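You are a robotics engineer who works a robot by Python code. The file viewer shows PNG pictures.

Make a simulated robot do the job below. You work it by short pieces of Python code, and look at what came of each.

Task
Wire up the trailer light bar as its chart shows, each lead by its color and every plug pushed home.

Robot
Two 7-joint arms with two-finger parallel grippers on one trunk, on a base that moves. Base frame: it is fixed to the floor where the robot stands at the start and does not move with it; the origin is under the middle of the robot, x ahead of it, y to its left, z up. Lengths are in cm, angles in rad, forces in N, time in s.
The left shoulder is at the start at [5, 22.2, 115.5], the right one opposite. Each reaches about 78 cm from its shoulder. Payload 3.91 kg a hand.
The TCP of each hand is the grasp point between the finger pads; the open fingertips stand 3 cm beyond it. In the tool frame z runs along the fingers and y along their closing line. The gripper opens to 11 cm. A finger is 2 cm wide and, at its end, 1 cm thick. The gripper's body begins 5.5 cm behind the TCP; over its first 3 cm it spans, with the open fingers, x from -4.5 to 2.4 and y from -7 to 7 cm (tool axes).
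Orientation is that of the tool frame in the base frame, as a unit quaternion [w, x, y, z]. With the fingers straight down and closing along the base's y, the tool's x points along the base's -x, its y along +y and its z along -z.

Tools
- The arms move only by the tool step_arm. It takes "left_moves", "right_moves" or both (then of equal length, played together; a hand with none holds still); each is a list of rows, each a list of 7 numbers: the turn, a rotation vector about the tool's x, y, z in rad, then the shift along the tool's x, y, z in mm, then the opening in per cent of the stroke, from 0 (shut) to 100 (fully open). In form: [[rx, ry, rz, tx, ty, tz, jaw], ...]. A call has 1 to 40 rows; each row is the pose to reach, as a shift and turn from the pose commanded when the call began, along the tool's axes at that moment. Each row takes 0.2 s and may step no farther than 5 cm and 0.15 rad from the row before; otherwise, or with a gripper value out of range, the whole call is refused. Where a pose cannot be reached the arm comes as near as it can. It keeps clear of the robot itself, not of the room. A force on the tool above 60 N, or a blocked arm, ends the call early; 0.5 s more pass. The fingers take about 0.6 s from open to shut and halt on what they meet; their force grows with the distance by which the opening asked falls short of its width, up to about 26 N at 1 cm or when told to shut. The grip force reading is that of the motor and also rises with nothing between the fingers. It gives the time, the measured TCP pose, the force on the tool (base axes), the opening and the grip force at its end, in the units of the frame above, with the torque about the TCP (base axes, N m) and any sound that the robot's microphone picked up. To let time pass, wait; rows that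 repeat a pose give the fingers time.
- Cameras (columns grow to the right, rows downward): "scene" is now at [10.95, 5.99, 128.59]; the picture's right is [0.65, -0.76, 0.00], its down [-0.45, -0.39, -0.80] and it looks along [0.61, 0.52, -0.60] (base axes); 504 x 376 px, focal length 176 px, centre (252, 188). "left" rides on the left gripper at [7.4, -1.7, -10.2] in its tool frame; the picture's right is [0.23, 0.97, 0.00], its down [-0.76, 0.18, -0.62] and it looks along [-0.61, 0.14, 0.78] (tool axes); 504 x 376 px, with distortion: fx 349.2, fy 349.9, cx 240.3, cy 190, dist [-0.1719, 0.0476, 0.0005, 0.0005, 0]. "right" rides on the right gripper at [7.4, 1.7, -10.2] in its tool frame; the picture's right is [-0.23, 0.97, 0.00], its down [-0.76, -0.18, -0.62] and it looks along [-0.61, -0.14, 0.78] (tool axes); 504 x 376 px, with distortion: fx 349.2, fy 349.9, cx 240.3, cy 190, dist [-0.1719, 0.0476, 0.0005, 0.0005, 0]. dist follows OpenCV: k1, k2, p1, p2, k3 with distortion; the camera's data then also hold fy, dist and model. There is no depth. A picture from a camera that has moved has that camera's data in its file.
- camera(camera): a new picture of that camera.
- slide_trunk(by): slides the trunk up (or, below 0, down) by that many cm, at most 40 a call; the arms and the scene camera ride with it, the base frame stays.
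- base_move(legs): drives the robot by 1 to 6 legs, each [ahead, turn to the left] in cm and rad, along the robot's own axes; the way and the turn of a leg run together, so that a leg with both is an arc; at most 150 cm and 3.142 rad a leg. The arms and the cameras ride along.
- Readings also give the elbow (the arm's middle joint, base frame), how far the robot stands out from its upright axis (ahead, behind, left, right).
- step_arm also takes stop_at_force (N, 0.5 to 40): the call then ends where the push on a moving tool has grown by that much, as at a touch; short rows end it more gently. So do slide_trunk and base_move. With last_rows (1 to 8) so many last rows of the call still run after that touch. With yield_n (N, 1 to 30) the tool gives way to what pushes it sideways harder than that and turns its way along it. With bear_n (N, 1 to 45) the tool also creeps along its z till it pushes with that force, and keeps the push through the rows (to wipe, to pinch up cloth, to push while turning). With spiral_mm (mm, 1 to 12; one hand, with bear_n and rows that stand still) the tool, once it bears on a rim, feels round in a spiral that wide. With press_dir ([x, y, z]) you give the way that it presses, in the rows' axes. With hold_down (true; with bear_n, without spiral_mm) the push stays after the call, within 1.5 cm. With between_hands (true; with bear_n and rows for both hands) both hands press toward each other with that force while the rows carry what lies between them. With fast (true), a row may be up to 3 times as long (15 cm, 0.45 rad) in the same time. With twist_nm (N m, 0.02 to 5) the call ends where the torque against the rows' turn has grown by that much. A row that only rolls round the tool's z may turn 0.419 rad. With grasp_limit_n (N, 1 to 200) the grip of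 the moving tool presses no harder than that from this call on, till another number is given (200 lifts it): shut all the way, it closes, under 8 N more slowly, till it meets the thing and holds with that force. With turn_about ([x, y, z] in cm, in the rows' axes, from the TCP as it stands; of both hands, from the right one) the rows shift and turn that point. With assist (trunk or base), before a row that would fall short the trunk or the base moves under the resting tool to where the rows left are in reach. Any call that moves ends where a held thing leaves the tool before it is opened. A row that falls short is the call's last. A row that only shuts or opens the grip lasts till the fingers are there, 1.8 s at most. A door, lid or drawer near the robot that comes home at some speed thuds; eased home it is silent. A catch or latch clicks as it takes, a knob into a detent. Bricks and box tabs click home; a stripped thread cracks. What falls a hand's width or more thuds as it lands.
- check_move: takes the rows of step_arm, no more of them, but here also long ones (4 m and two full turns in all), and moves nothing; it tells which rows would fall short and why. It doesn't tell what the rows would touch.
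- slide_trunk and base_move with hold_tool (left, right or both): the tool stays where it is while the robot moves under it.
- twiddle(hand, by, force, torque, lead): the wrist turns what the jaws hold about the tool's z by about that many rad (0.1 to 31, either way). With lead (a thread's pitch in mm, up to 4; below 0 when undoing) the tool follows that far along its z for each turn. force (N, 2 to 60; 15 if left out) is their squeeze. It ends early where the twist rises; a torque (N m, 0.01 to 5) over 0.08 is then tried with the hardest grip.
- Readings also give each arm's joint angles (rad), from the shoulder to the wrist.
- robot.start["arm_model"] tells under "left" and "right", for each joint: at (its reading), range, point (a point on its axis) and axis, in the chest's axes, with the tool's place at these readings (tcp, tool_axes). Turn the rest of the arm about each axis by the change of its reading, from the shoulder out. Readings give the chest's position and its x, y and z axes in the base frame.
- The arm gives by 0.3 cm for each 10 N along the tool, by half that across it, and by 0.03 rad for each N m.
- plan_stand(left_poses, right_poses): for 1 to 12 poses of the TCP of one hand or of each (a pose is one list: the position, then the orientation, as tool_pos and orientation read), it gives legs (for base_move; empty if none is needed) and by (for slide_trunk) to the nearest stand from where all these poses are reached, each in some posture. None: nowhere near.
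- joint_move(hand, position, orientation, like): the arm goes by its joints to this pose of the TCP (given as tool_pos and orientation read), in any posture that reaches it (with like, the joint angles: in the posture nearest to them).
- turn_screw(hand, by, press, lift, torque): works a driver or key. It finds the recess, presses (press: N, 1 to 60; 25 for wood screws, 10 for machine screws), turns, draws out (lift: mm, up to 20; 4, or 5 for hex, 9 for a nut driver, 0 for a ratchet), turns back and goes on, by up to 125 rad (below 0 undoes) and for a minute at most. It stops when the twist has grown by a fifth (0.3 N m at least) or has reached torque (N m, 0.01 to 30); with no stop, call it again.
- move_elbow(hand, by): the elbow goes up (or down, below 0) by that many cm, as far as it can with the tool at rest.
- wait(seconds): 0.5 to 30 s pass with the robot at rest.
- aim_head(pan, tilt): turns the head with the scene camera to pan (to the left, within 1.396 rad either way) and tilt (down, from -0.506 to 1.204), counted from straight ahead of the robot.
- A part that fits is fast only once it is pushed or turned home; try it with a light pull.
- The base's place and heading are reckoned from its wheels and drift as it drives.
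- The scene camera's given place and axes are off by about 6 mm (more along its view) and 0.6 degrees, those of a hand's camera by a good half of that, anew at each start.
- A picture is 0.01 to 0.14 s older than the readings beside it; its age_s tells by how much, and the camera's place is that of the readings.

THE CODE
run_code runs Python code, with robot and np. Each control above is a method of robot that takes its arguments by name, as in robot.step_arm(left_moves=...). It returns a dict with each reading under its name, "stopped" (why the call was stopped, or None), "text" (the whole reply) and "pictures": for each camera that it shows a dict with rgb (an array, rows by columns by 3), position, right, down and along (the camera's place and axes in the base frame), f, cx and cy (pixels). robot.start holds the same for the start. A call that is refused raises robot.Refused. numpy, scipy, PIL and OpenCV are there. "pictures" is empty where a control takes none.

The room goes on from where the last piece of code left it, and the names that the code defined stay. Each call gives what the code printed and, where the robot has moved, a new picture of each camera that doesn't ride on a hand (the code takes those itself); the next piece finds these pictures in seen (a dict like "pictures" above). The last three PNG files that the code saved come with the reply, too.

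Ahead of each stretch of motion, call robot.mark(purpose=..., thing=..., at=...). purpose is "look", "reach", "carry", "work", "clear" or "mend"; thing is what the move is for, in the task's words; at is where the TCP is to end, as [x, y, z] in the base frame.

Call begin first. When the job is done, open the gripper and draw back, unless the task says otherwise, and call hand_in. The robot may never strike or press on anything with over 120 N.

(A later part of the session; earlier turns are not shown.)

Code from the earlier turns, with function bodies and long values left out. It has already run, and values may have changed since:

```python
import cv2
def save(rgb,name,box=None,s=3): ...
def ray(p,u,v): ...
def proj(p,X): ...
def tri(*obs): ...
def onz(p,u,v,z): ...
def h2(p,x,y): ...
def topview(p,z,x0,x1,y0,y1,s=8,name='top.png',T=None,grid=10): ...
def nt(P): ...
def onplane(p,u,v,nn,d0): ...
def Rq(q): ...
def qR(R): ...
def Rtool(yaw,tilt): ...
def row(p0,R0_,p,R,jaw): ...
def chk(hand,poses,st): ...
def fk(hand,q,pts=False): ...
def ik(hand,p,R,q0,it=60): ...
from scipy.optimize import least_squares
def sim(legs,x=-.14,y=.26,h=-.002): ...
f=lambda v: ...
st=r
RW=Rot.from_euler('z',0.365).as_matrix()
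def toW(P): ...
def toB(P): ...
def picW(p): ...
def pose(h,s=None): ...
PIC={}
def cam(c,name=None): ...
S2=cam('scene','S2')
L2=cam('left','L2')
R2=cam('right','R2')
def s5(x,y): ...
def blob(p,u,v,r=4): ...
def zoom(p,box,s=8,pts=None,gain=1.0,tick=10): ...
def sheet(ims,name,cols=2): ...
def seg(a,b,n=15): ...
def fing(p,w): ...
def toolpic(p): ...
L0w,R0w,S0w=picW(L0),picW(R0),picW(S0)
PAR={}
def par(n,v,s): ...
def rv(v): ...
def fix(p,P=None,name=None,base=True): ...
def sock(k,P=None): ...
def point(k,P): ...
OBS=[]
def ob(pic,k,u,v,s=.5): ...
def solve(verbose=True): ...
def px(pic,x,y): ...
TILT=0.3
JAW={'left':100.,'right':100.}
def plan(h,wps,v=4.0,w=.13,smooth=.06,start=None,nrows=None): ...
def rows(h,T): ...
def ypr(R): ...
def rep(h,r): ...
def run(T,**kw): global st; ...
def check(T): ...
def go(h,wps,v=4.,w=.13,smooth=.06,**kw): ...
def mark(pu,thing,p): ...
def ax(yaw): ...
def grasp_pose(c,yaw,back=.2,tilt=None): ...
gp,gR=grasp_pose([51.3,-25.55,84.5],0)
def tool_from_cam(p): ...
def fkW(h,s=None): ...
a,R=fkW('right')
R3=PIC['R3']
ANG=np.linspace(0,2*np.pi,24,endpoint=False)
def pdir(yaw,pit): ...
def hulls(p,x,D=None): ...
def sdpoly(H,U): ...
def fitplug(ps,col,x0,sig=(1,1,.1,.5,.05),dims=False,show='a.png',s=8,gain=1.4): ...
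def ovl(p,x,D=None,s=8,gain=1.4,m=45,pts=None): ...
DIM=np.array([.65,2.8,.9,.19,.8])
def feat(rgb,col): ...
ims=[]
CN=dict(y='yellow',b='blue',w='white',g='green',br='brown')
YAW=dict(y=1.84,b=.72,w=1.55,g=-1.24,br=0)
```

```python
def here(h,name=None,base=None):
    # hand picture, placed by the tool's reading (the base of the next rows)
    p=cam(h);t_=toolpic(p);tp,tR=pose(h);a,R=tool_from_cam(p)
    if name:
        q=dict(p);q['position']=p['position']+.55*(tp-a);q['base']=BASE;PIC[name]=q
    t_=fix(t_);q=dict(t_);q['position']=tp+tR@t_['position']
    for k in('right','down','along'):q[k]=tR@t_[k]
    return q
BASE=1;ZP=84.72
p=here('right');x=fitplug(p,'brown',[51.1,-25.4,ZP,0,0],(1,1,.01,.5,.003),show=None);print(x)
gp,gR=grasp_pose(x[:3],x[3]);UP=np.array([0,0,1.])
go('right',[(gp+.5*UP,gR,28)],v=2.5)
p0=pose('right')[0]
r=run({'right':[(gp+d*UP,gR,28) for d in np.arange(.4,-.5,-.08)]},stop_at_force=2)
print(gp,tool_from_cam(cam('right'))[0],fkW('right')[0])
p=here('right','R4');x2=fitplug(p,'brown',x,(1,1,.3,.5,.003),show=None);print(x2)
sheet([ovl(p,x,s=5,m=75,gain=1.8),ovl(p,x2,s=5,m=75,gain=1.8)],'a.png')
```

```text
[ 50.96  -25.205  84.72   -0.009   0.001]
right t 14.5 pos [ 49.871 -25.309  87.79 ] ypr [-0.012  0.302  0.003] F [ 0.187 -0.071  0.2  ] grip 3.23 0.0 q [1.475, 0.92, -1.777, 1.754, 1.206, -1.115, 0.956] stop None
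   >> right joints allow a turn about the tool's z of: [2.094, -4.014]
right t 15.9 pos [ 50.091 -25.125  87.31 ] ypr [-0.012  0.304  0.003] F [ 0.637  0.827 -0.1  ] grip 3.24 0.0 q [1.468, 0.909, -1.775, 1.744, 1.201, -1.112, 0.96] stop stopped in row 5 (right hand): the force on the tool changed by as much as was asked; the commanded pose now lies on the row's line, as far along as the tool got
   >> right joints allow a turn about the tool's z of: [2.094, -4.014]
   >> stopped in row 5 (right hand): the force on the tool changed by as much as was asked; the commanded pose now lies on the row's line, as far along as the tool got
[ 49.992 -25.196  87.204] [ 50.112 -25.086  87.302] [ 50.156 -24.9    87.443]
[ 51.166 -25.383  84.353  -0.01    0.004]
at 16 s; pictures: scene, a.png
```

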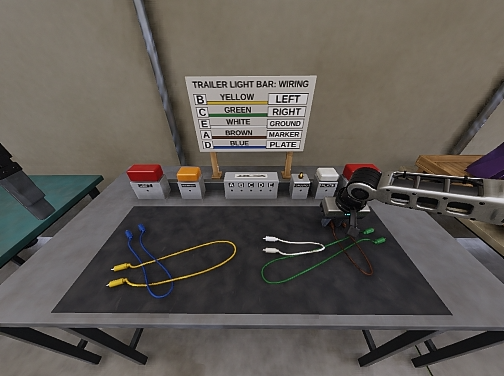

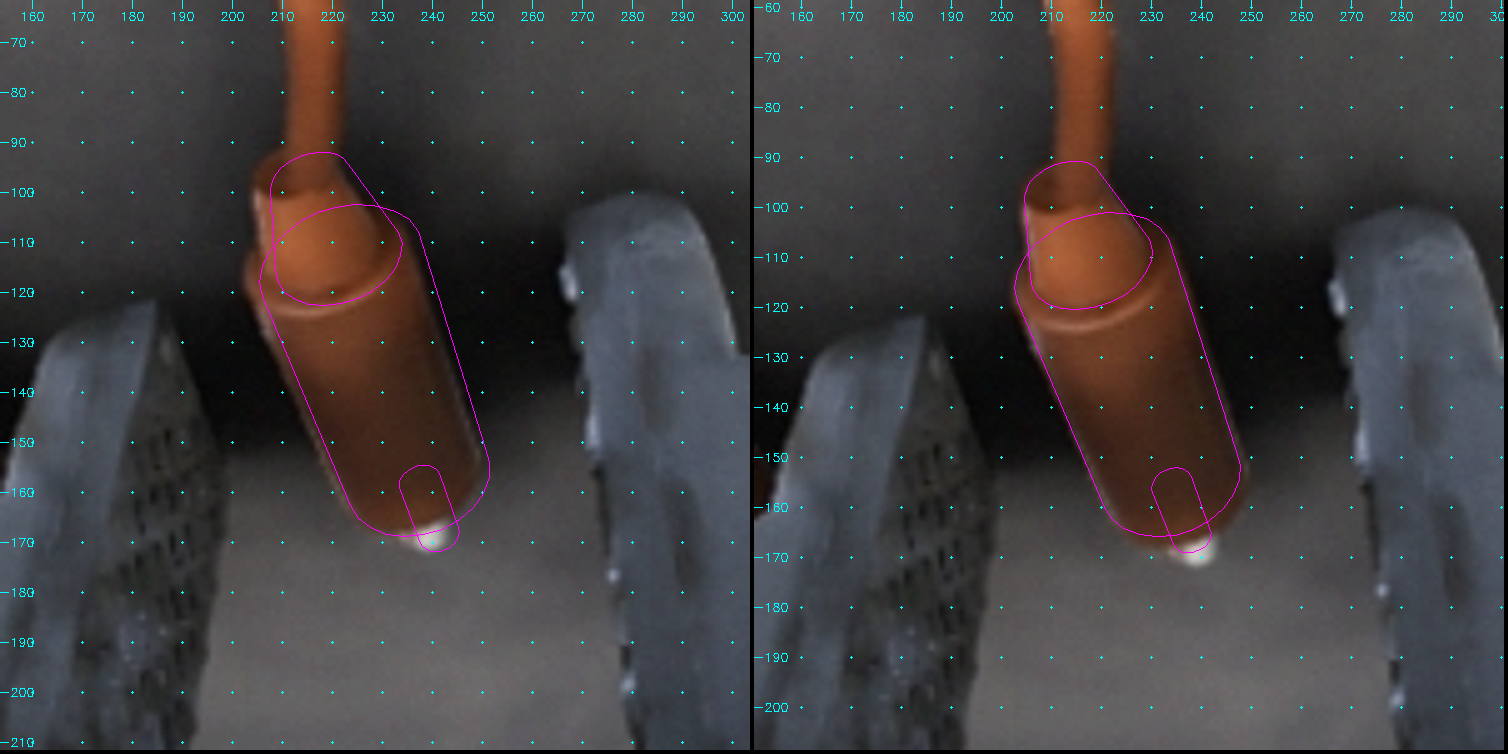

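```python
def jaw(h,j,n=1,**kw):
    global st
    st=robot.step_arm(**{h+'_moves':[[0,0,0,0,0,0,float(j)]]*n},**kw);JAW[h]=j;rep(h,st)
def feat(rgb,col):
    f=np.asarray(rgb).astype(float);R,G,B=f[...,0],f[...,1],f[...,2];S=R+G+B+FO
    return dict(brown=(R-B)/S,green=(G-R)/S,blue=(B-R)/S,yellow=(R+G-2*B)/(S+FO*2),white=np.clip((S-FO)/500,0,1.1))[col]
FO=50
jaw('right',0)
p=here('right');x2=fitplug(p,'brown',[51,-25.1,84.8,0,0],(1,1,.01,.5,.003),show=None);print(x2,pose('right')[1].T@(x2[:3]-pose('right')[0]))
sheet([ovl(p,x2,s=6,m=75,gain=2)],'a.png')
def turned(T,a):
    Z=rv([0,0,-a]);return [(Z@np.array(p),Z@R,j) for p,R,j in T]
for a in(.45,.55):
    W=[((57,23.7,92),0),((61.8,23.7,91),0),((55,20,100),0),((51.5,-6,94),-1.75),((51.5,-8.3,87.3),-1.75),((55,5,94),-.3),((61.8,8,91),0),((55,5,99),0),((44.8,-8,93),1.48),((44.8,-6,87.3),1.48),((55,-15,93),.2),((61.5,-17.6,91),0),((55,-15,99),.2),((41,-5.7,87.3),1.48),((61.5,-6.4,91),0),((55,-5,99),.2),((48.7,35.4,87.3),.76),((45,12,98),.5)]
    print(a,check({'right':[(np.array([44,-20,100.]),Rtool(-.2,TILT),0)]+turned([(p_,Rtool(y,TILT),0) for p_,y in W],a)}))
```

```text
right t 16.5 pos [ 50.097 -25.138  87.31 ] ypr [-0.012  0.304  0.003] F [ 0.11  -1.113  0.4  ] grip 1.2 25.5 q [1.466, 0.909, -1.775, 1.744, 1.201, -1.112, 0.96] stop None
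   >> left_mean force: [-0.1, -0.07, -0.21]
   >> right_mean force: [0.2, 0.15, 0.14]
   >> right joints allow a turn about the tool's z of: [2.094, -4.014]
[ 50.294 -25.251  84.781  -0.165  -0.002] [ 0.569 -0.118  2.472]
0.45 right hand would fall short: row 3, 18 (row 3: the arm is stretched; short by 1.1 cm and 0.0 rad; another posture of the arm reaches the last pose; with assist the robot looks for a place from which the rows are in reach)
0.55 every row is in reach
at 17 s; pictures: scene, a.png
```

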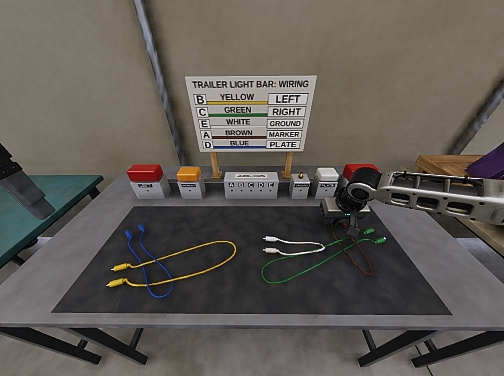

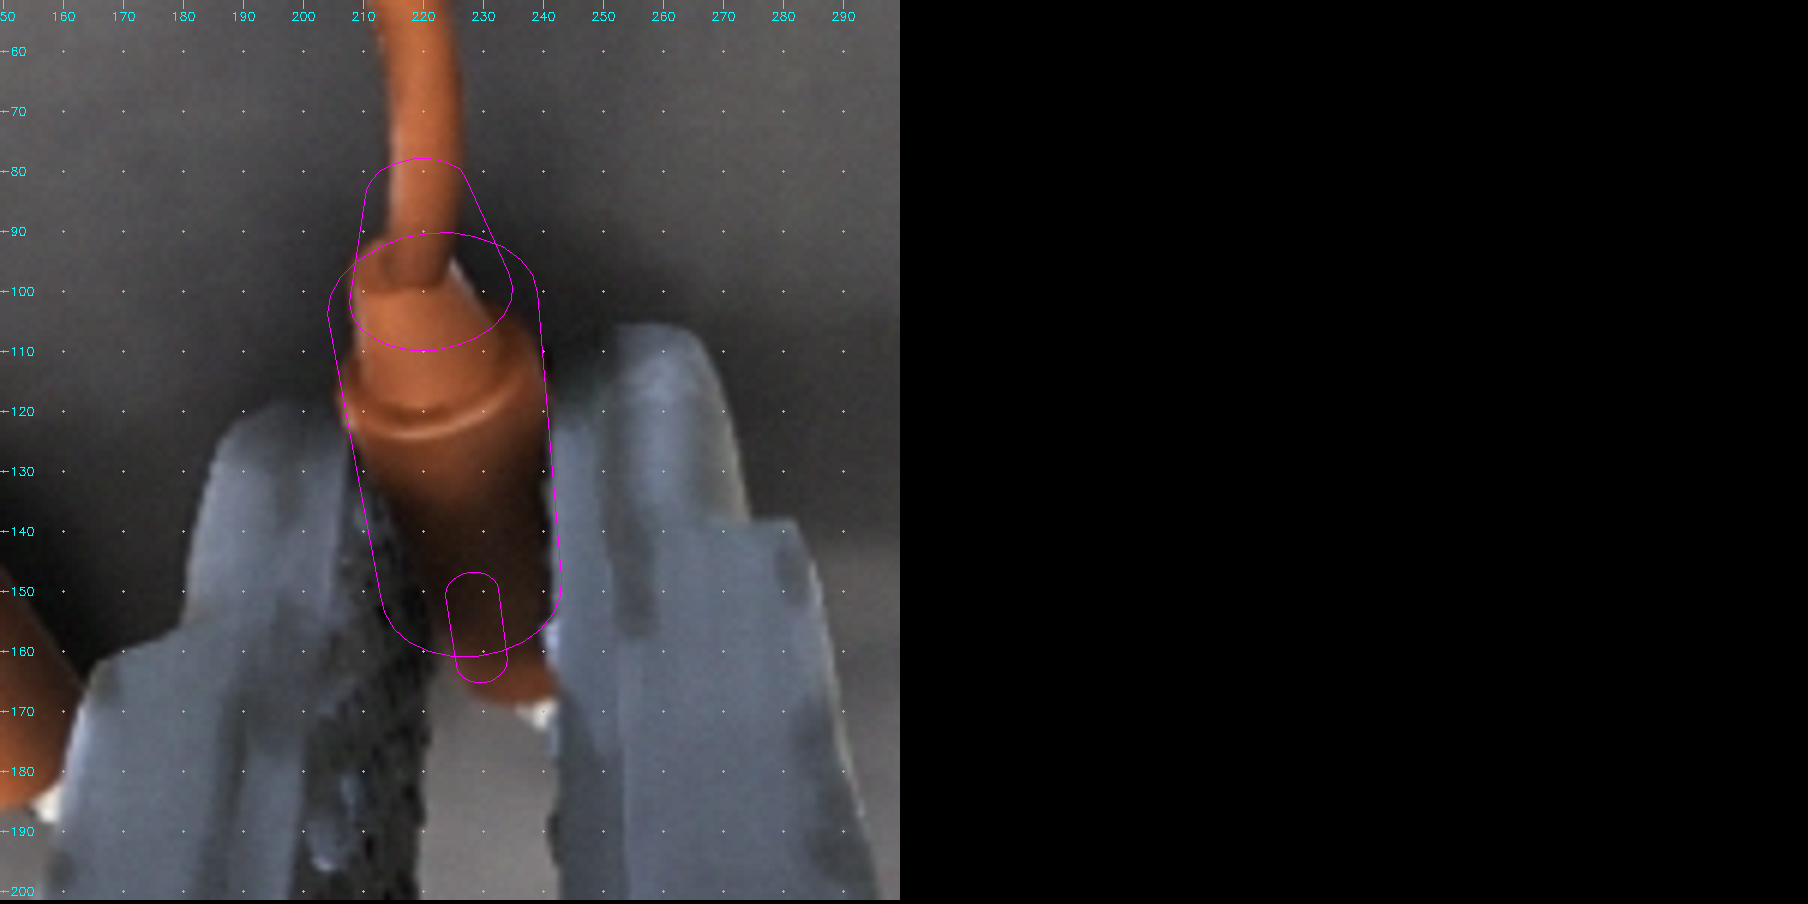

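```python
def lvl(h,rgb=None):
    # hand picture in the 'level' hand frame: TCP at origin, yaw 0, tilt TILT
    p=cam(h);t_=fix(toolpic(p));R=Rtool(0,TILT);q=dict(t_);q['position']=R@t_['position']
    for k in('right','down','along'):q[k]=R@t_[k]
    return q
q=lvl('right');print(onz(q,217.3,95.5,-2.5),onz(q,222.5,112,-2.5))
c=onz(q,217.3,95.5,-2.5);HP={'right':np.array([c[0]+2.2,0,-2.5,0,0])};print(HP)
im1=ovl(q,HP['right'],s=6,m=60,gain=2)
mark('carry','brown plug to MARKER',[58.5,23.7,91])
p0,R0h=pose('right')
go('right',[(p0+[-.3,.3,5],R0h,0),([44,-19,100],Rtool(-.3,TILT),0)],smooth=.1)
q=lvl('right');sheet([im1,ovl(q,HP['right'],s=6,m=60,gain=2)],'a.png')
save(cam('scene')['rgb'],'b.png',(200,140,420,310),5)
```

```text
[-1.485  0.021 -2.5  ] [-0.658 -0.001 -2.5  ]
{'right': array([ 0.715,  0.   , -2.5  ,  0.   ,  0.   ])}
right t 18.4 pos [ 44.041 -18.884 100.14 ] ypr [-0.293  0.301 -0.005] F [-0.245  0.2    0.5  ] grip 1.2 26.2 q [1.696, 0.843, -1.641, 2.046, 1.354, -1.534, 1.501] stop None
   >> right joints allow a turn about the tool's z of: [1.571, -4.538]
at 19 s; pictures: scene, a.png, b.png
```

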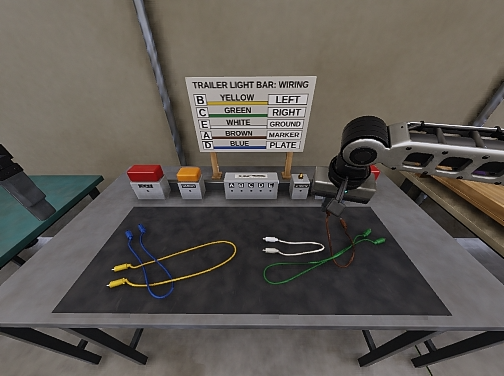

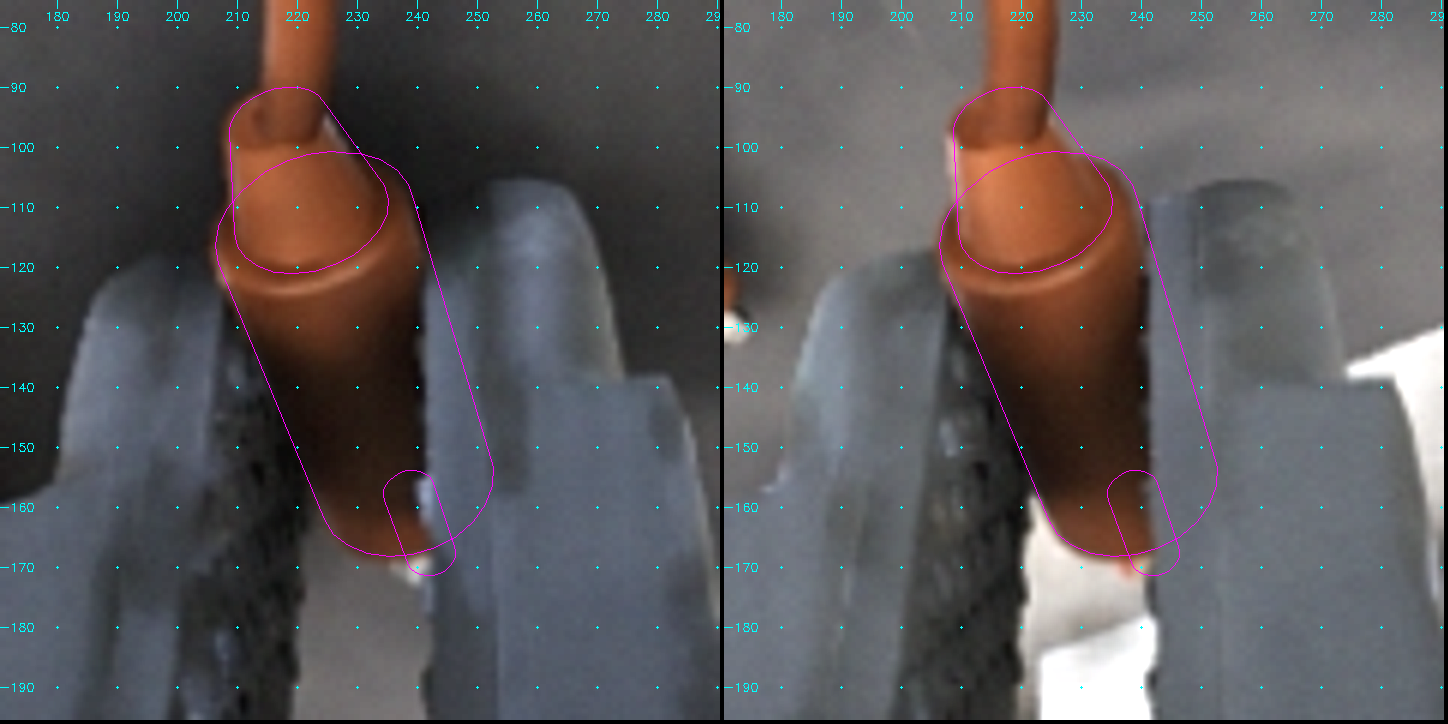

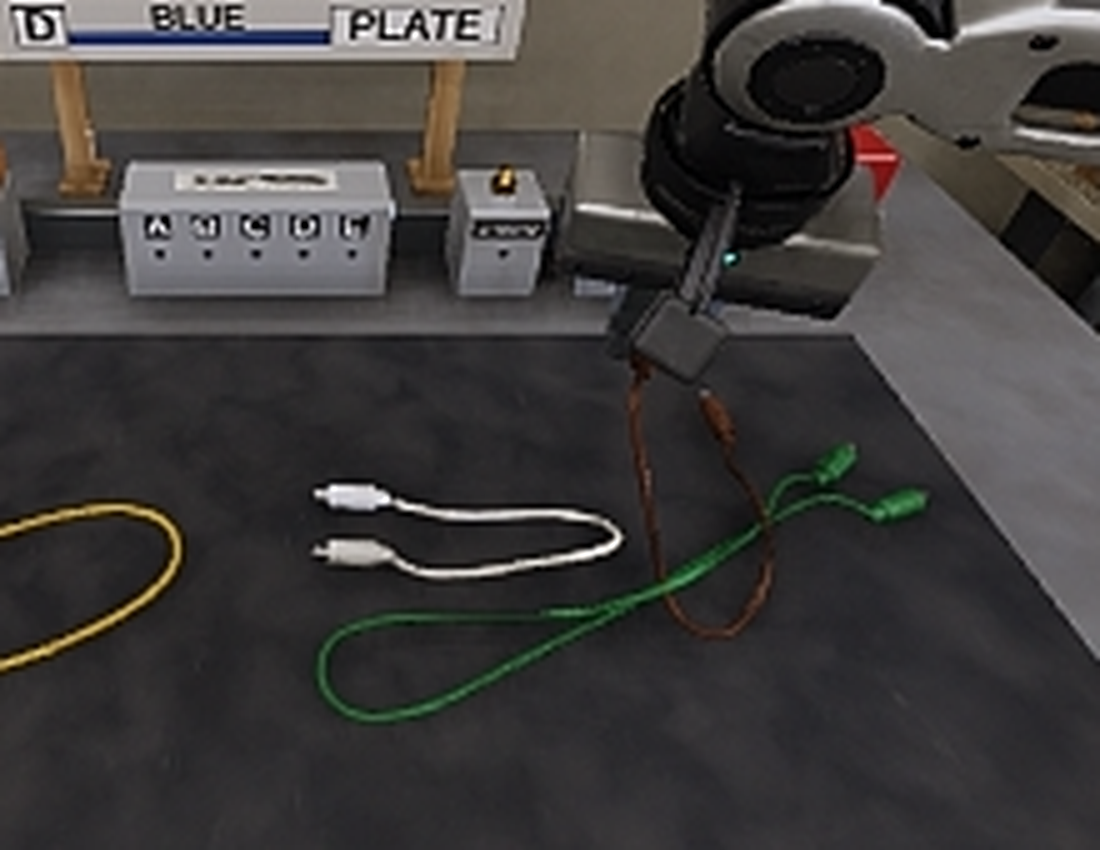

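```python
p=cam('right');s=cam('scene')
sheet([zoom(p,(0,0,504,376),2,tick=50)],'a.png',1)
sheet([zoom(s,(310,215,390,280),10,gain=1.6,tick=100),zoom(S2,(315,215,395,280),10,gain=1.6,tick=100),zoom(L0w,(60,160,140,225),10,gain=1.6,tick=100),zoom(R2,(0,80,80,145),10,gain=1.6,tick=100)],'b.png')
sheet([zoom(R3,(70,0,170,70),8,gain=1.6,tick=100),zoom(R0w,(310,110,410,180),8,gain=1.6,tick=100),zoom(L2,(70,0,190,90),6,gain=1.3,tick=100)],'c.png')
```

```text
at 19 s; pictures: a.png, b.png, c.png
```

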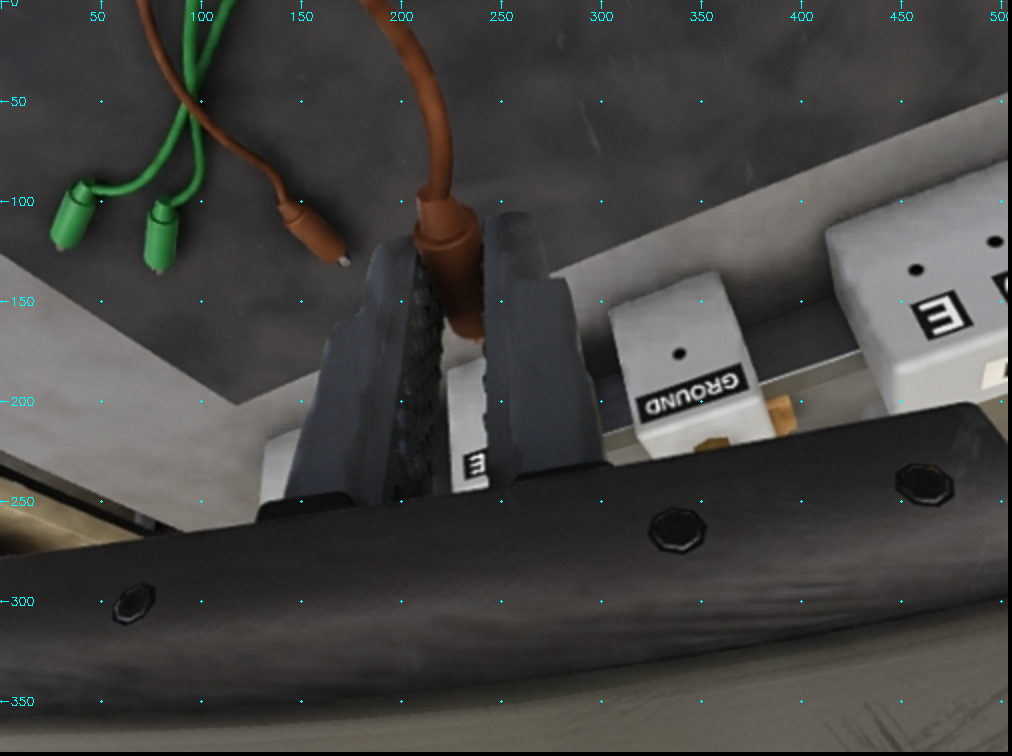

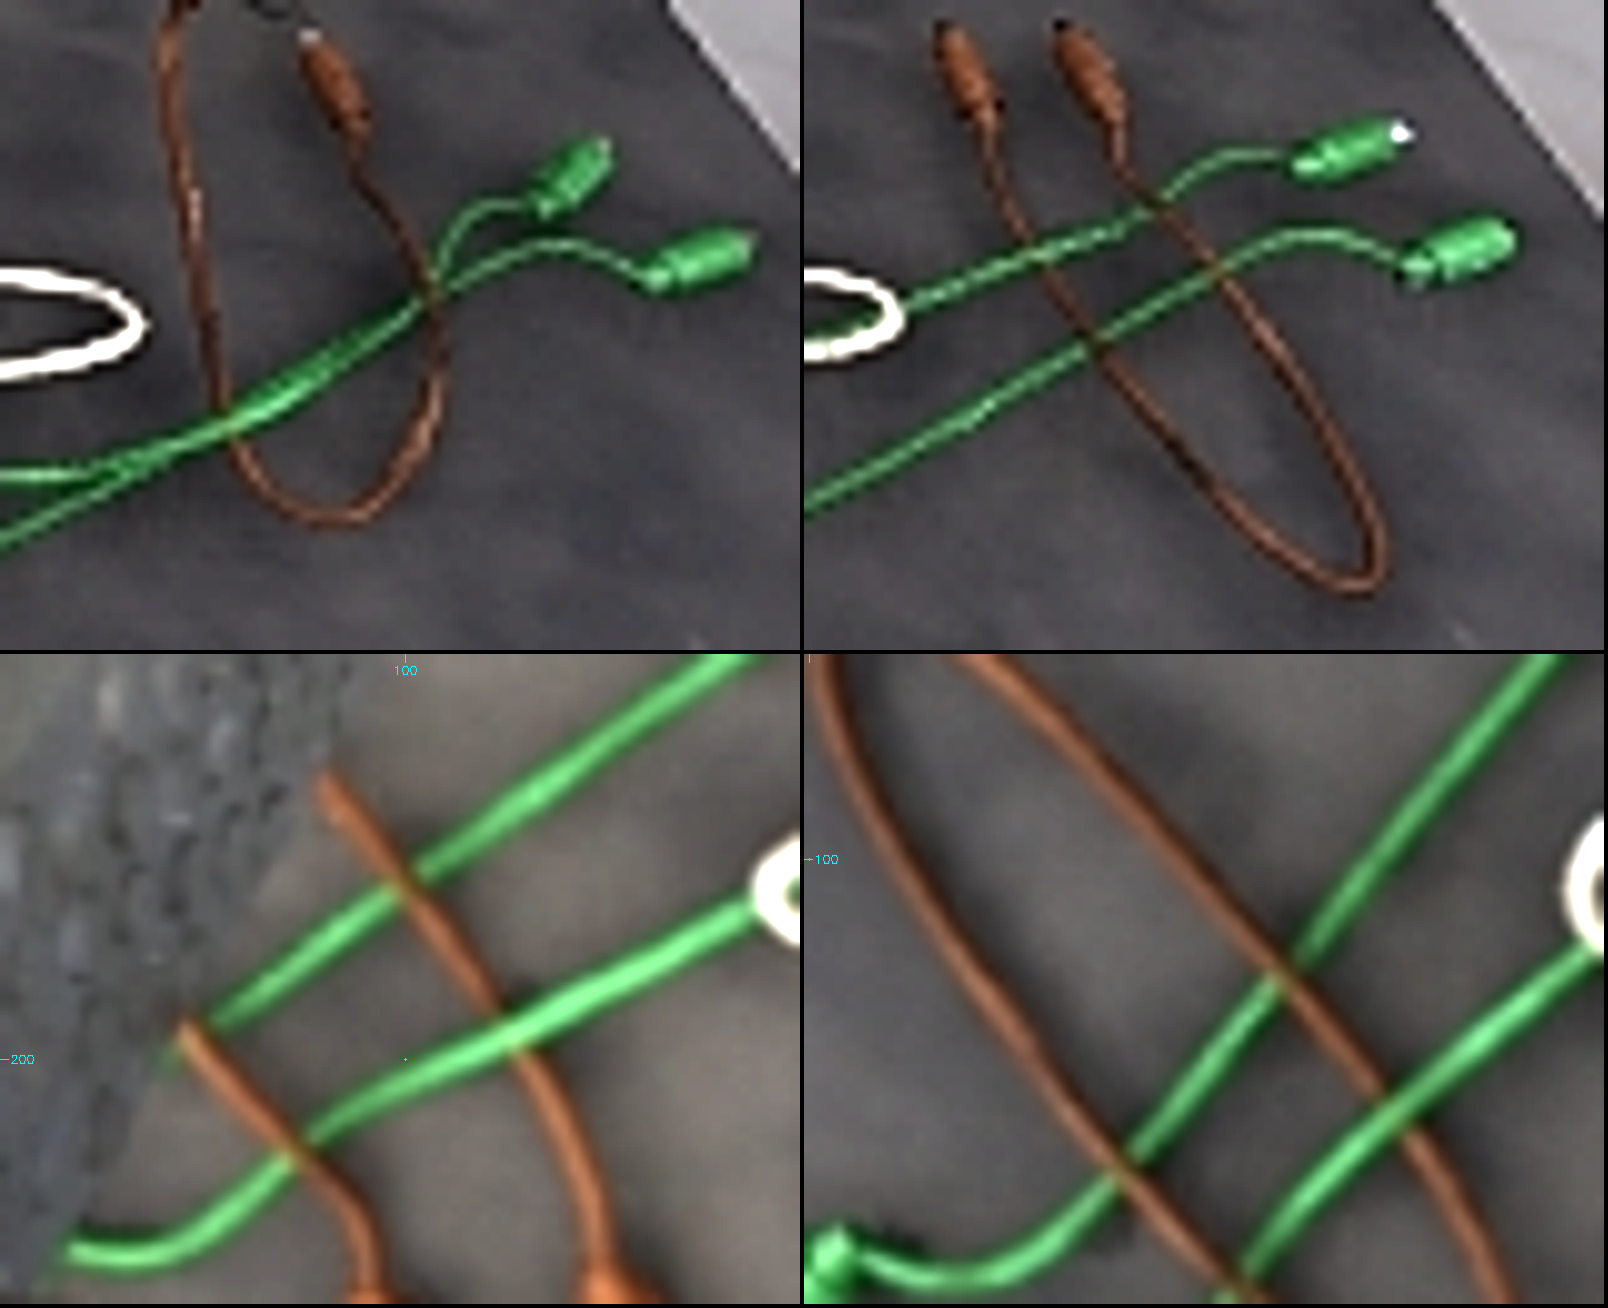

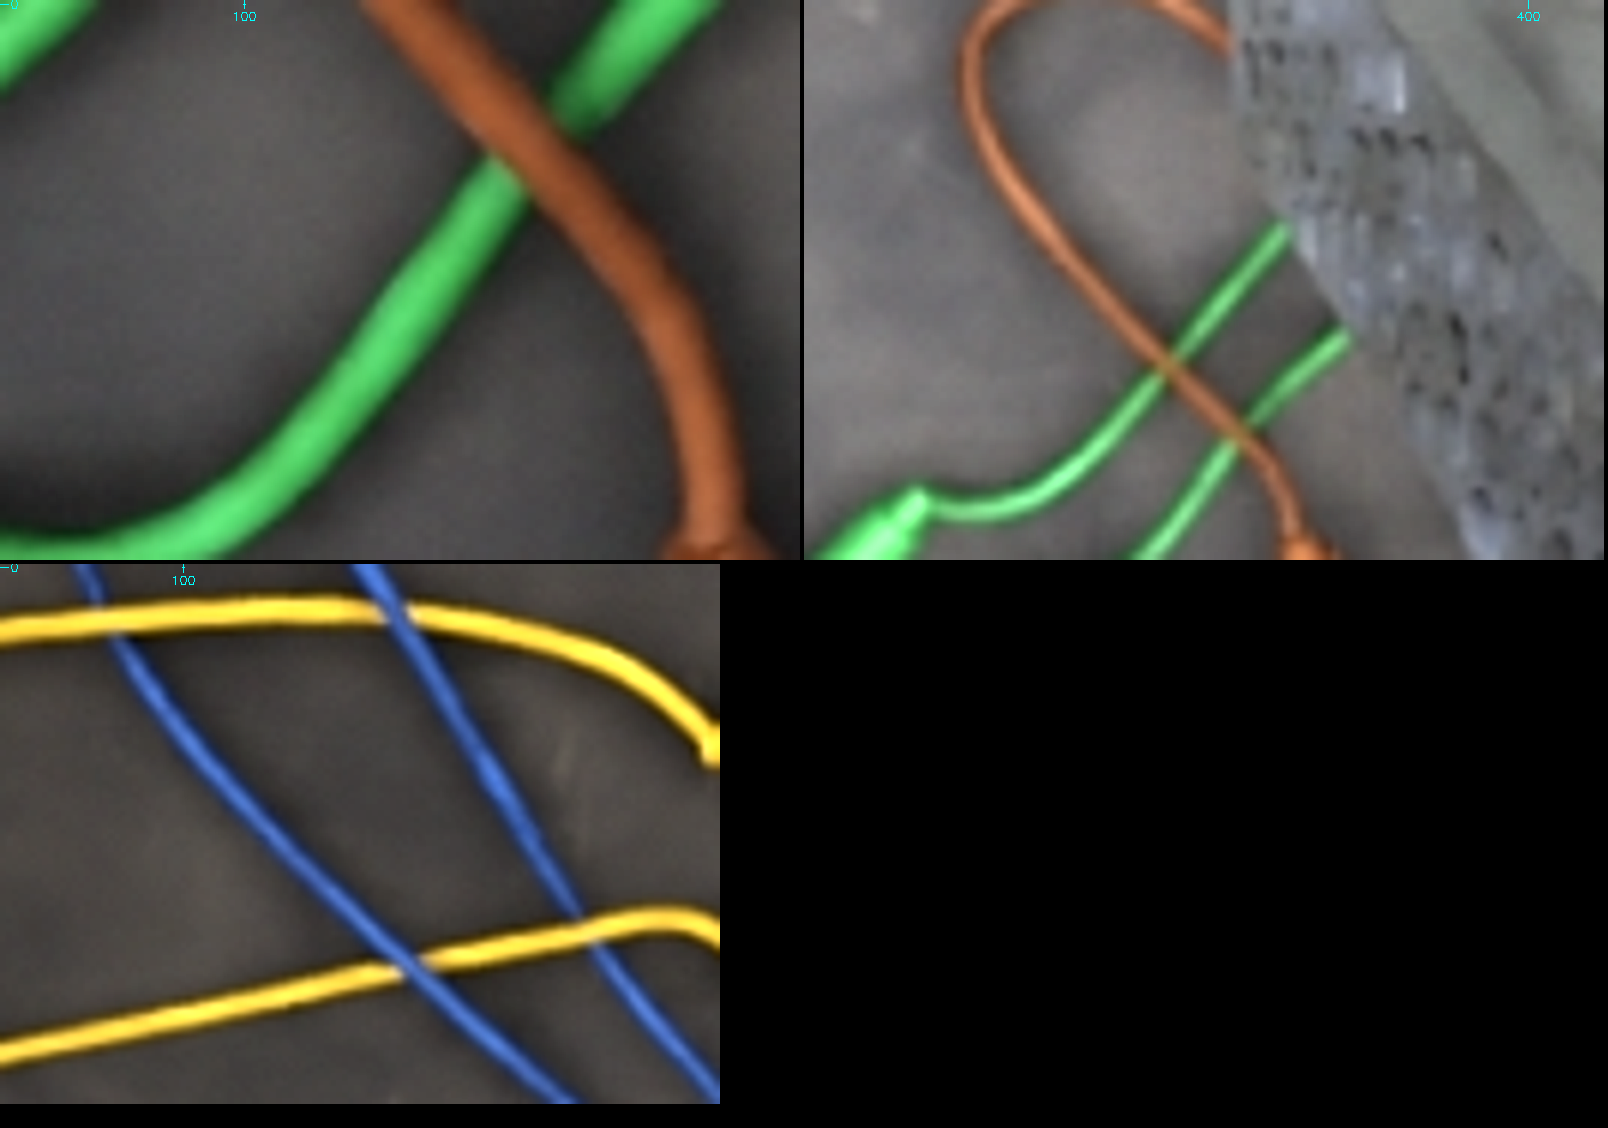

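```python
p=here('right','R5');s=cam('scene');s['base']=1;PIC['S5']=s
for k,(u,v) in dict(G=(339.5,176),E=(458,134.5),D=(497,120)).items():
    b=blob(p,u,v,6);print(k,b[1:],proj(p,sock(k)));ob('R5',('s',k),*b[1:],.3)
ob('R5',('mat',1,-1),117.5,202,.8)
sf=fix(s)
def poly(P,n=200):
    P=np.array(P,float);d=np.r_[0,np.cumsum(np.linalg.norm(np.diff(P,axis=0),axis=1))];u=np.linspace(0,d[-1],n);return np.stack([np.interp(u,d,P[:,k]) for k in range(P.shape[1])],1)
def z10(L): return [(310+x/10-.5,215+y/10-.5) for x,y in L]
def match(p,pts,s,pl):
    for u,v in pts:
        c=[tri((p,u,v),(s,a,b)) for a,b in poly(pl,80)];b=min(c,key=lambda t:t[1][0]);print((u,v),b)
match(p,[(217,95),(219,70),(215,45),(205,22),(186,0)],sf,z10([(190,-30),(170,20),(170,90),(195,220),(220,400),(260,490)]))
print();match(p,[(140,95),(120,74),(95,48),(80,25),(72,0)],sf,z10([(355,160),(400,230),(432,290),(442,370),(420,460),(370,510)]))
print();match(p,[(90,98),(99,80),(96,50),(95,20),(96,0)],sf,z10([(530,205),(480,208),(440,255),(420,305),(330,380),(230,420)]))
for a in z10([(230,420),(330,520),(432,290),(100,470)]):print(onz(sf,*a,84.4),onz(sf,*a,87))
solve()
```

```text
G (np.float64(339.2307007329269), np.float64(176.49633536543598)) [339.954 175.137]
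E (np.float64(457.63605540515675), np.float64(134.51714984098615)) [458.562 132.983]
D (np.float64(497.16433861298094), np.float64(120.37590528322524)) [498.243 118.745]
(217, 95) (array([ 46.229, -20.566,  92.609]), [0.01, 0.01])
(219, 70) (array([ 41.943, -17.95 ,  97.268]), [0.01, 0.01])
(215, 45) (array([ 40.351, -17.119,  98.525]), [0.0, 0.0])
(205, 22) (array([ 40.094, -17.304,  97.413]), [0.01, 0.01])
(186, 0) (array([ 39.928, -17.987,  95.435]), [0.0, 0.0])

(140, 95) (array([ 57.884, -40.181,  67.845]), [0.07, 0.07])
(120, 74) (array([ 45.977, -29.201,  84.518]), [0.0, 0.0])
(95, 48) (array([ 40.208, -23.353,  93.388]), [0.0, 0.0])
(80, 25) (array([ 41.136, -28.358,  84.885]), [0.01, 0.01])
(72, 0) (array([ 39.662, -27.718,  84.339]), [0.0, 0.0])

(90, 98) (array([ 46.329, -33.056,  84.446]), [0.01, 0.01])
(99, 80) (array([ 45.607, -31.277,  84.079]), [0.03, 0.03])
(96, 50) (array([ 43.326, -29.114,  84.55 ]), [0.01, 0.01])
(95, 20) (array([ 41.286, -26.824,  85.623]), [0.03, 0.03])
(96, 0) (array([ 40.191, -25.427,  86.247]), [0.02, 0.02])
[ 39.264 -21.937  84.4  ] [ 37.707 -20.673  87.   ]
[ 36.399 -23.528  84.4  ] [ 35.008 -22.171  87.   ]
[ 43.388 -29.347  84.4  ] [ 41.592 -27.653  87.   ]
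[ 37.817 -17.922  84.4  ] [ 36.344 -16.891  87.   ]
c_left [0.078, -0.1051, -0.1512, 0.0022, -0.0017, -0.0024] +- [0.032 0.071 0.093 0.003 0.002 0.001]
c_right [0.2792, 0.1522, 0.4885, 0.0012, 0.0058, 0.0012] +- [0.027 0.068 0.09  0.002 0.002 0.001]
c_scene [0.0132, 0.2815, -0.8728, 0.0026, -0.006, 0.006] +- [0.192 0.196 0.123 0.003 0.003 0.002]
bar [63.8367, 0.0079, 88.3933] +- [0.129 0.002 0.131]
yL [39.6478] +- [0.13]
yM [23.6953] +- [0.094]
yC [0.7561] +- [0.058]
yG [-17.6915] +- [0.07]
yP [-27.1045] +- [0.129]
yR [-38.9819] +- [0.152]
pitch [3.5914] +- [0.014]
mat [42.9421, 0.9065, -0.0072, 84.0307, 16.9365, 43.8845] +- [0.127 0.083 0.002 0.155 0.072 0.128]
pad [0.9611, 2.9569, 0.0165] +- [0.02  0.088 0.027]
bolt [2.3401, -6.3664, 2.4771, 4.5112] +- [0.059 0.099 0.03  0.053]
base0 [1.2487, -0.112, -0.0028] +- [0.12  0.159 0.003]
p_y1 [36.2223, 34.9588, 84.9343] +- [0.134 0.091 0.295]
p_y2 [32.3566, 33.6775, 84.8658] +- [0.115 0.085 0.286]
p_b1 [46.8077, 38.7635, 84.6506] +- [0.156 0.119 0.232]
p_b2 [49.4106, 36.0646, 84.6247] +- [0.165 0.113 0.232]
p_w1 [44.8857, -5.1073, 84.8861] +- [0.221 0.116 0.408]
p_w2 [41.009, -4.8033, 84.8851] +- [0.187 0.112 0.402]
p_g1 [47.7169, -35.9458, 84.7736] +- [0.14  0.153 0.207]
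p_g2 [43.787, -37.2314, 85.153] +- [0.309 0.176 0.404]
p_br2 [50.7961, -29.232, 84.8047] +- [0.165 0.1   0.207]
pz [0.0] +- [1.]
rms 0.30838101310538535 []
at 19 s; pictures: none, as the robot has not moved
```

```python
print(check({'right':plan('right',[([46,-22,114],Rtool(-.3,TILT),0),([48,-22,128],Rtool(-.45,.55),0)])}))
go('right',[([47,-22,116],Rtool(-.35,.4),0)],v=3)
s=cam('scene');save(s['rgb'],'b.png',(230,100,450,310),5)
save(cam('right')['rgb'],'a.png',s=2)
```

```text
every row is in reach
right t 20.6 pos [ 47.145 -22.051 115.92 ] ypr [-0.354  0.397 -0.002] F [-0.08   0.352 -0.4  ] grip 1.16 25.6 q [1.972, 0.813, -1.492, 1.812, 1.538, -1.777, 1.319] stop None
   >> right joints allow a turn about the tool's z of: [1.571, -4.189]
at 21 s; pictures: scene, b.png, a.png
```

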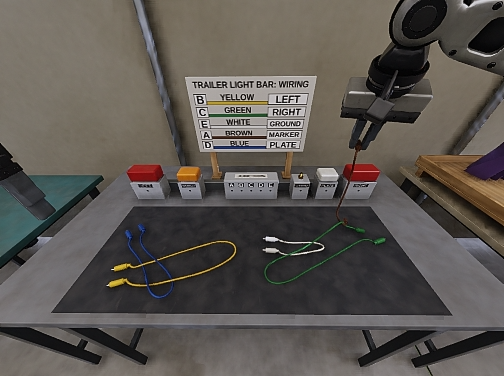

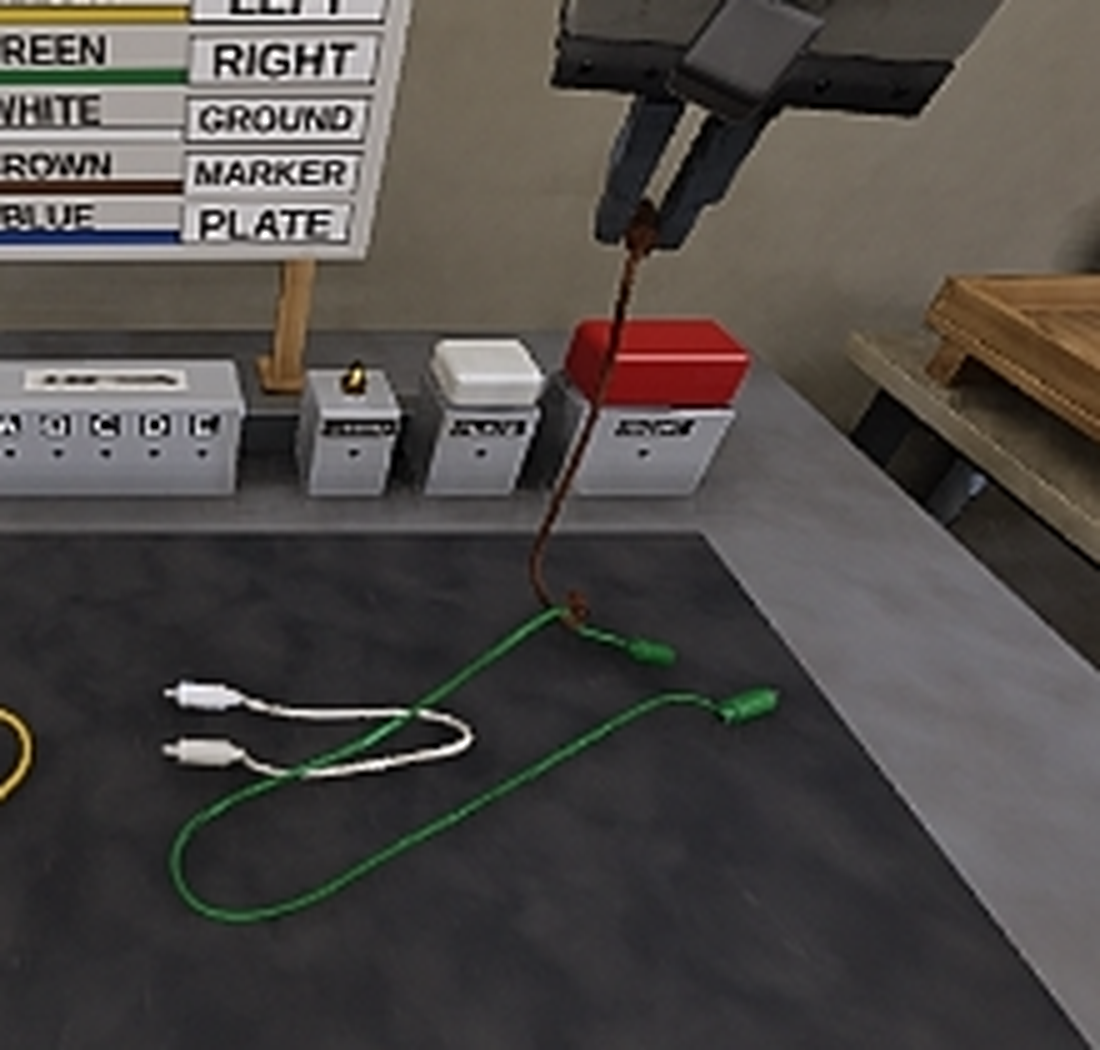

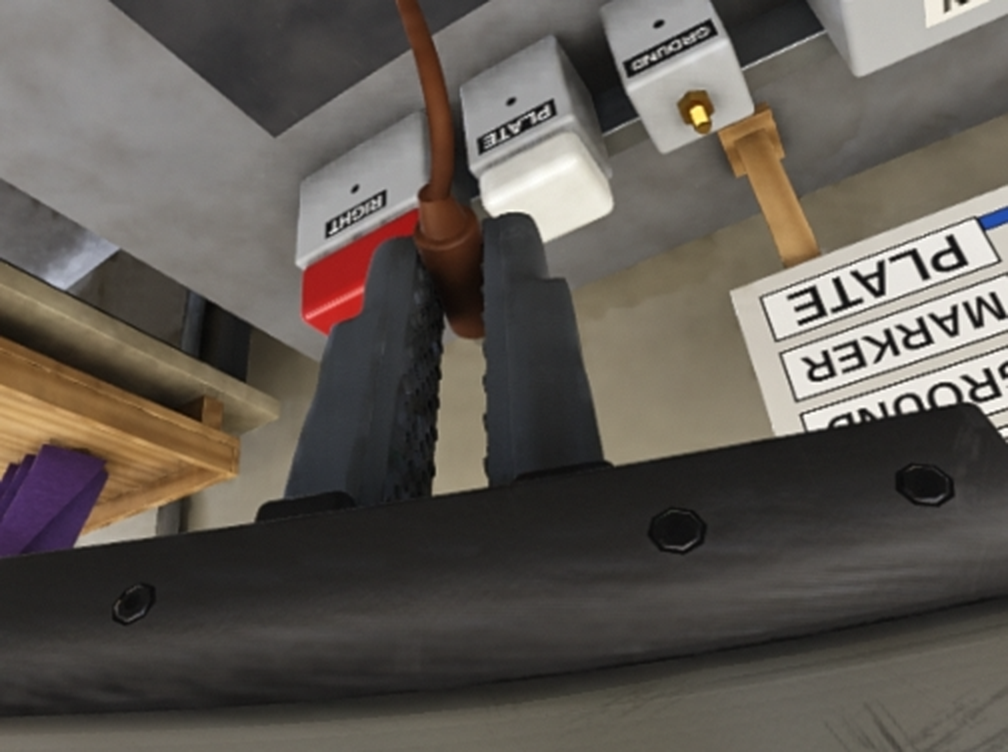

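```python
p=here('right','R6')
for k,(u,v) in dict(R=(177.5,94),P=(255.5,50.5),G=(329.5,11.5)).items():
    b=blob(p,u,v,5);print(k,b[1:],proj(p,sock(k)));ob('R6',('s',k),*b[1:],.3)
ob('R6',('mat',1,-1),137,68,.8)
a=np.mean([cam('scene')['rgb'] for _ in range(4)],0);s=dict(s,rgb=a)
sheet([zoom(s,(300,195,390,265),14,gain=1.6,tick=100)],'b.png',1)
```

```text
R (np.float64(177.1369225656364), np.float64(94.00465270854104)) [177.187  92.924]
P (np.float64(255.05488299714705), np.float64(50.32760380499802)) [254.509  49.305]
G (np.float64(328.9300124860353), np.float64(11.522376289676018)) [327.815  10.627]
at 21 s; pictures: b.png
```

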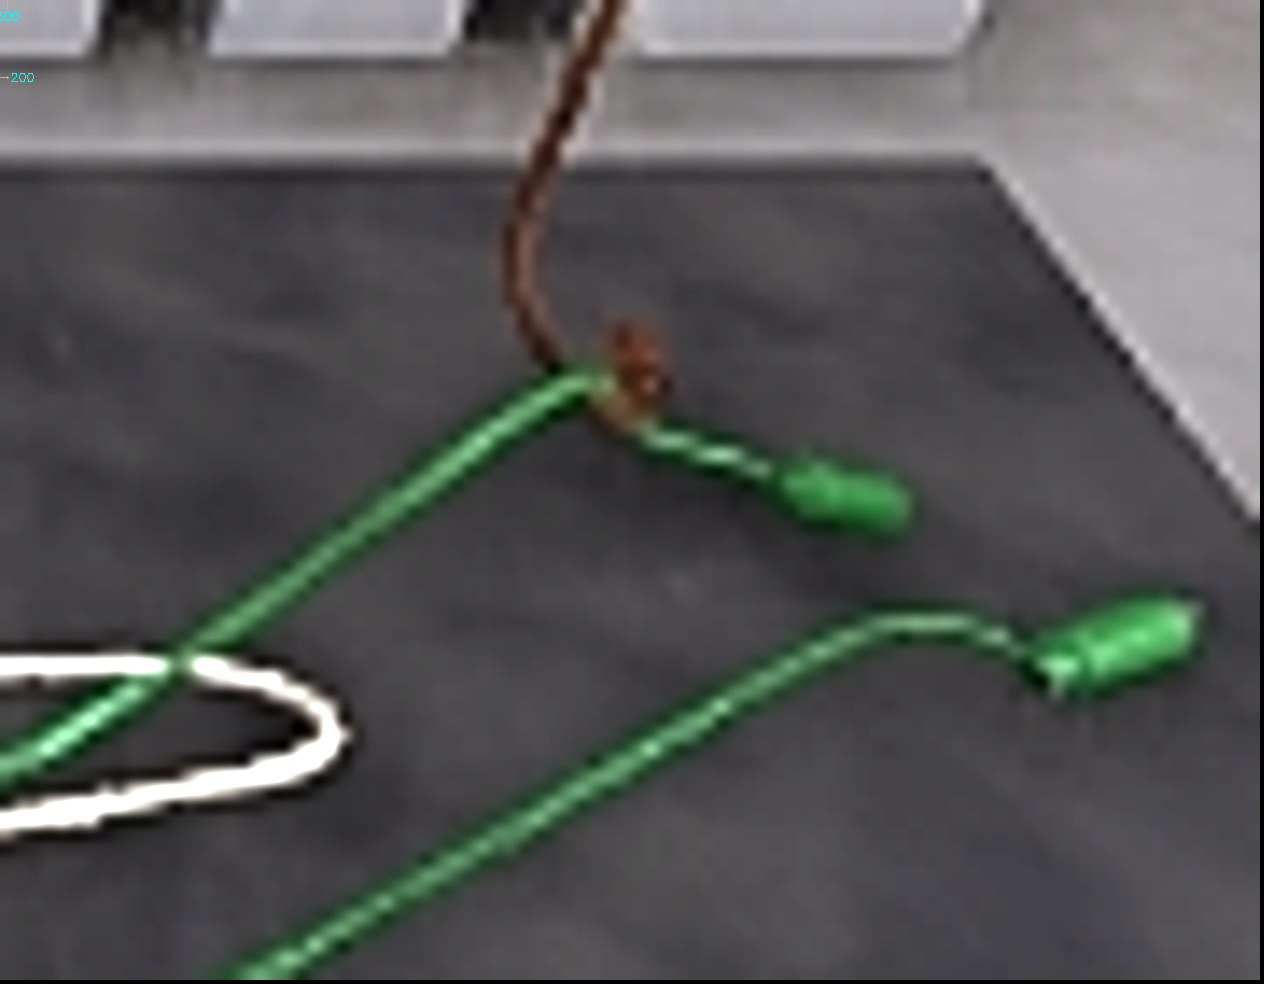

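```python
go('right',[([44,-25,126],Rtool(-.45,.55),0)],v=3)
a=np.mean([cam('scene')['rgb'] for _ in range(3)],0);save(a,'b.png',(230,70,450,310),5)
```

```text
right t 22.5 pos [ 43.789 -25.061 125.97 ] ypr [-0.451  0.547  0.001] F [ 0.525 -0.308 -0.3  ] grip 1.16 25.9 q [2.354, 0.833, -1.648, 1.789, 1.648, -1.843, 1.325] stop None
   >> right joints allow a turn about the tool's z of: [1.571, -4.189]
at 24 s; pictures: scene, b.png
```

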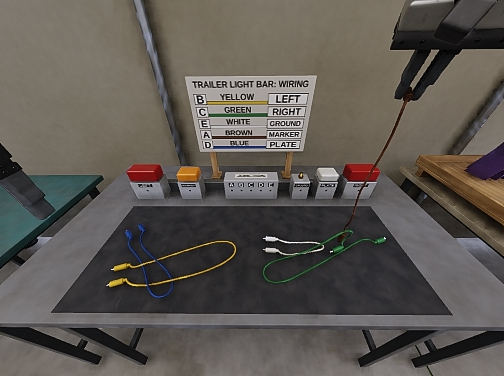

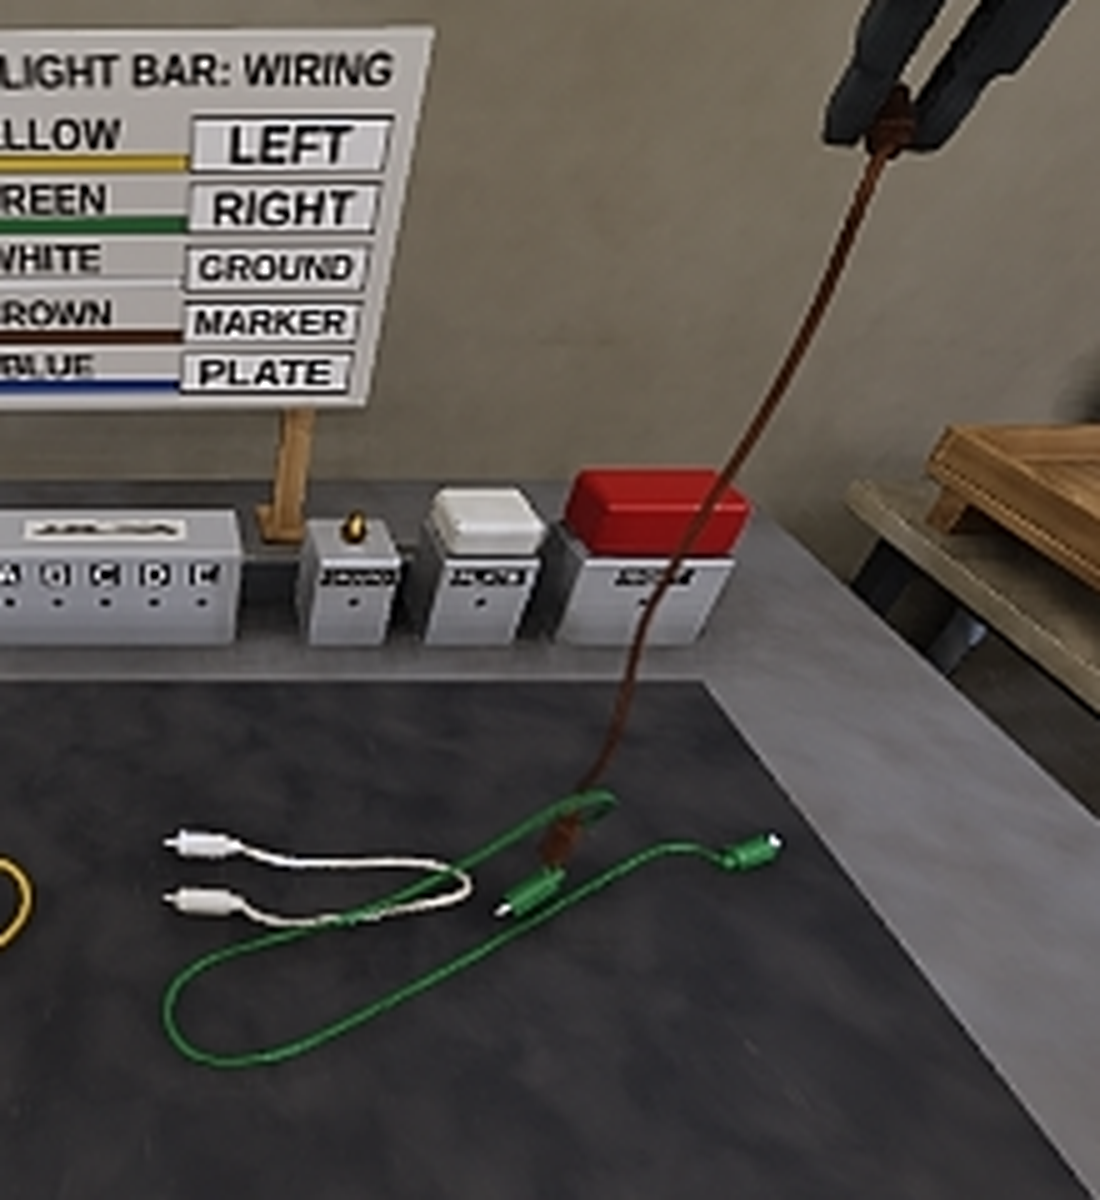

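```python
s=cam('scene');s['rgb']=np.mean([cam('scene')['rgb'] for _ in range(4)],0);sf=fix(s)
sheet([zoom(s,(295,205,390,275),14,gain=1.8,tick=10)],'b.png',1)
for nm,uv in dict(top=(406,101),mid=(375,165),low=(355,210),neck=(345,230),plug=(341.5,238),gplug=(336,248),gtop=(351,229)).items():
    print(nm,[onplane(sf,*uv,np.array([1,0,0]),x) for x in(39,41,43)])
for z in(84.75,87,90):print(fitplug(sf,'green',np.r_[onz(sf,336,248,z),2,0],(1,1,.01,.5,.003),show=None))
```

```text
top [array([ 39.   , -21.354, 123.569]), array([ 41.   , -22.948, 123.151]), array([ 43.   , -24.543, 122.734])]
mid [array([ 39.   , -21.324, 113.418]), array([ 41.   , -22.916, 112.237]), array([ 43.   , -24.508, 111.057])]
low [array([ 39.   , -21.671, 102.496]), array([ 41.   , -23.289, 100.494]), array([ 43.   , -24.907,  98.492])]
neck [array([ 39.   , -21.619,  95.945]), array([ 41.   , -23.233,  93.45 ]), array([ 43.   , -24.848,  90.956])]
plug [array([ 39.   , -21.717,  92.91 ]), array([ 41.   , -23.339,  90.188]), array([ 43.   , -24.961,  87.466])]
gplug [array([ 39.   , -21.562,  88.712]), array([ 41.   , -23.172,  85.674]), array([ 43.   , -24.782,  82.637])]
gtop [array([ 39.   , -22.901,  96.296]), array([ 41.   , -24.612,  93.828]), array([ 43.   , -26.323,  91.36 ])]
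[ 41.272 -24.142  84.75    1.878  -0.   ]
[ 39.812 -22.925  87.      1.892  -0.   ]
[ 37.879 -21.393  90.      1.86   -0.   ]
at 25 s; pictures: b.png
```

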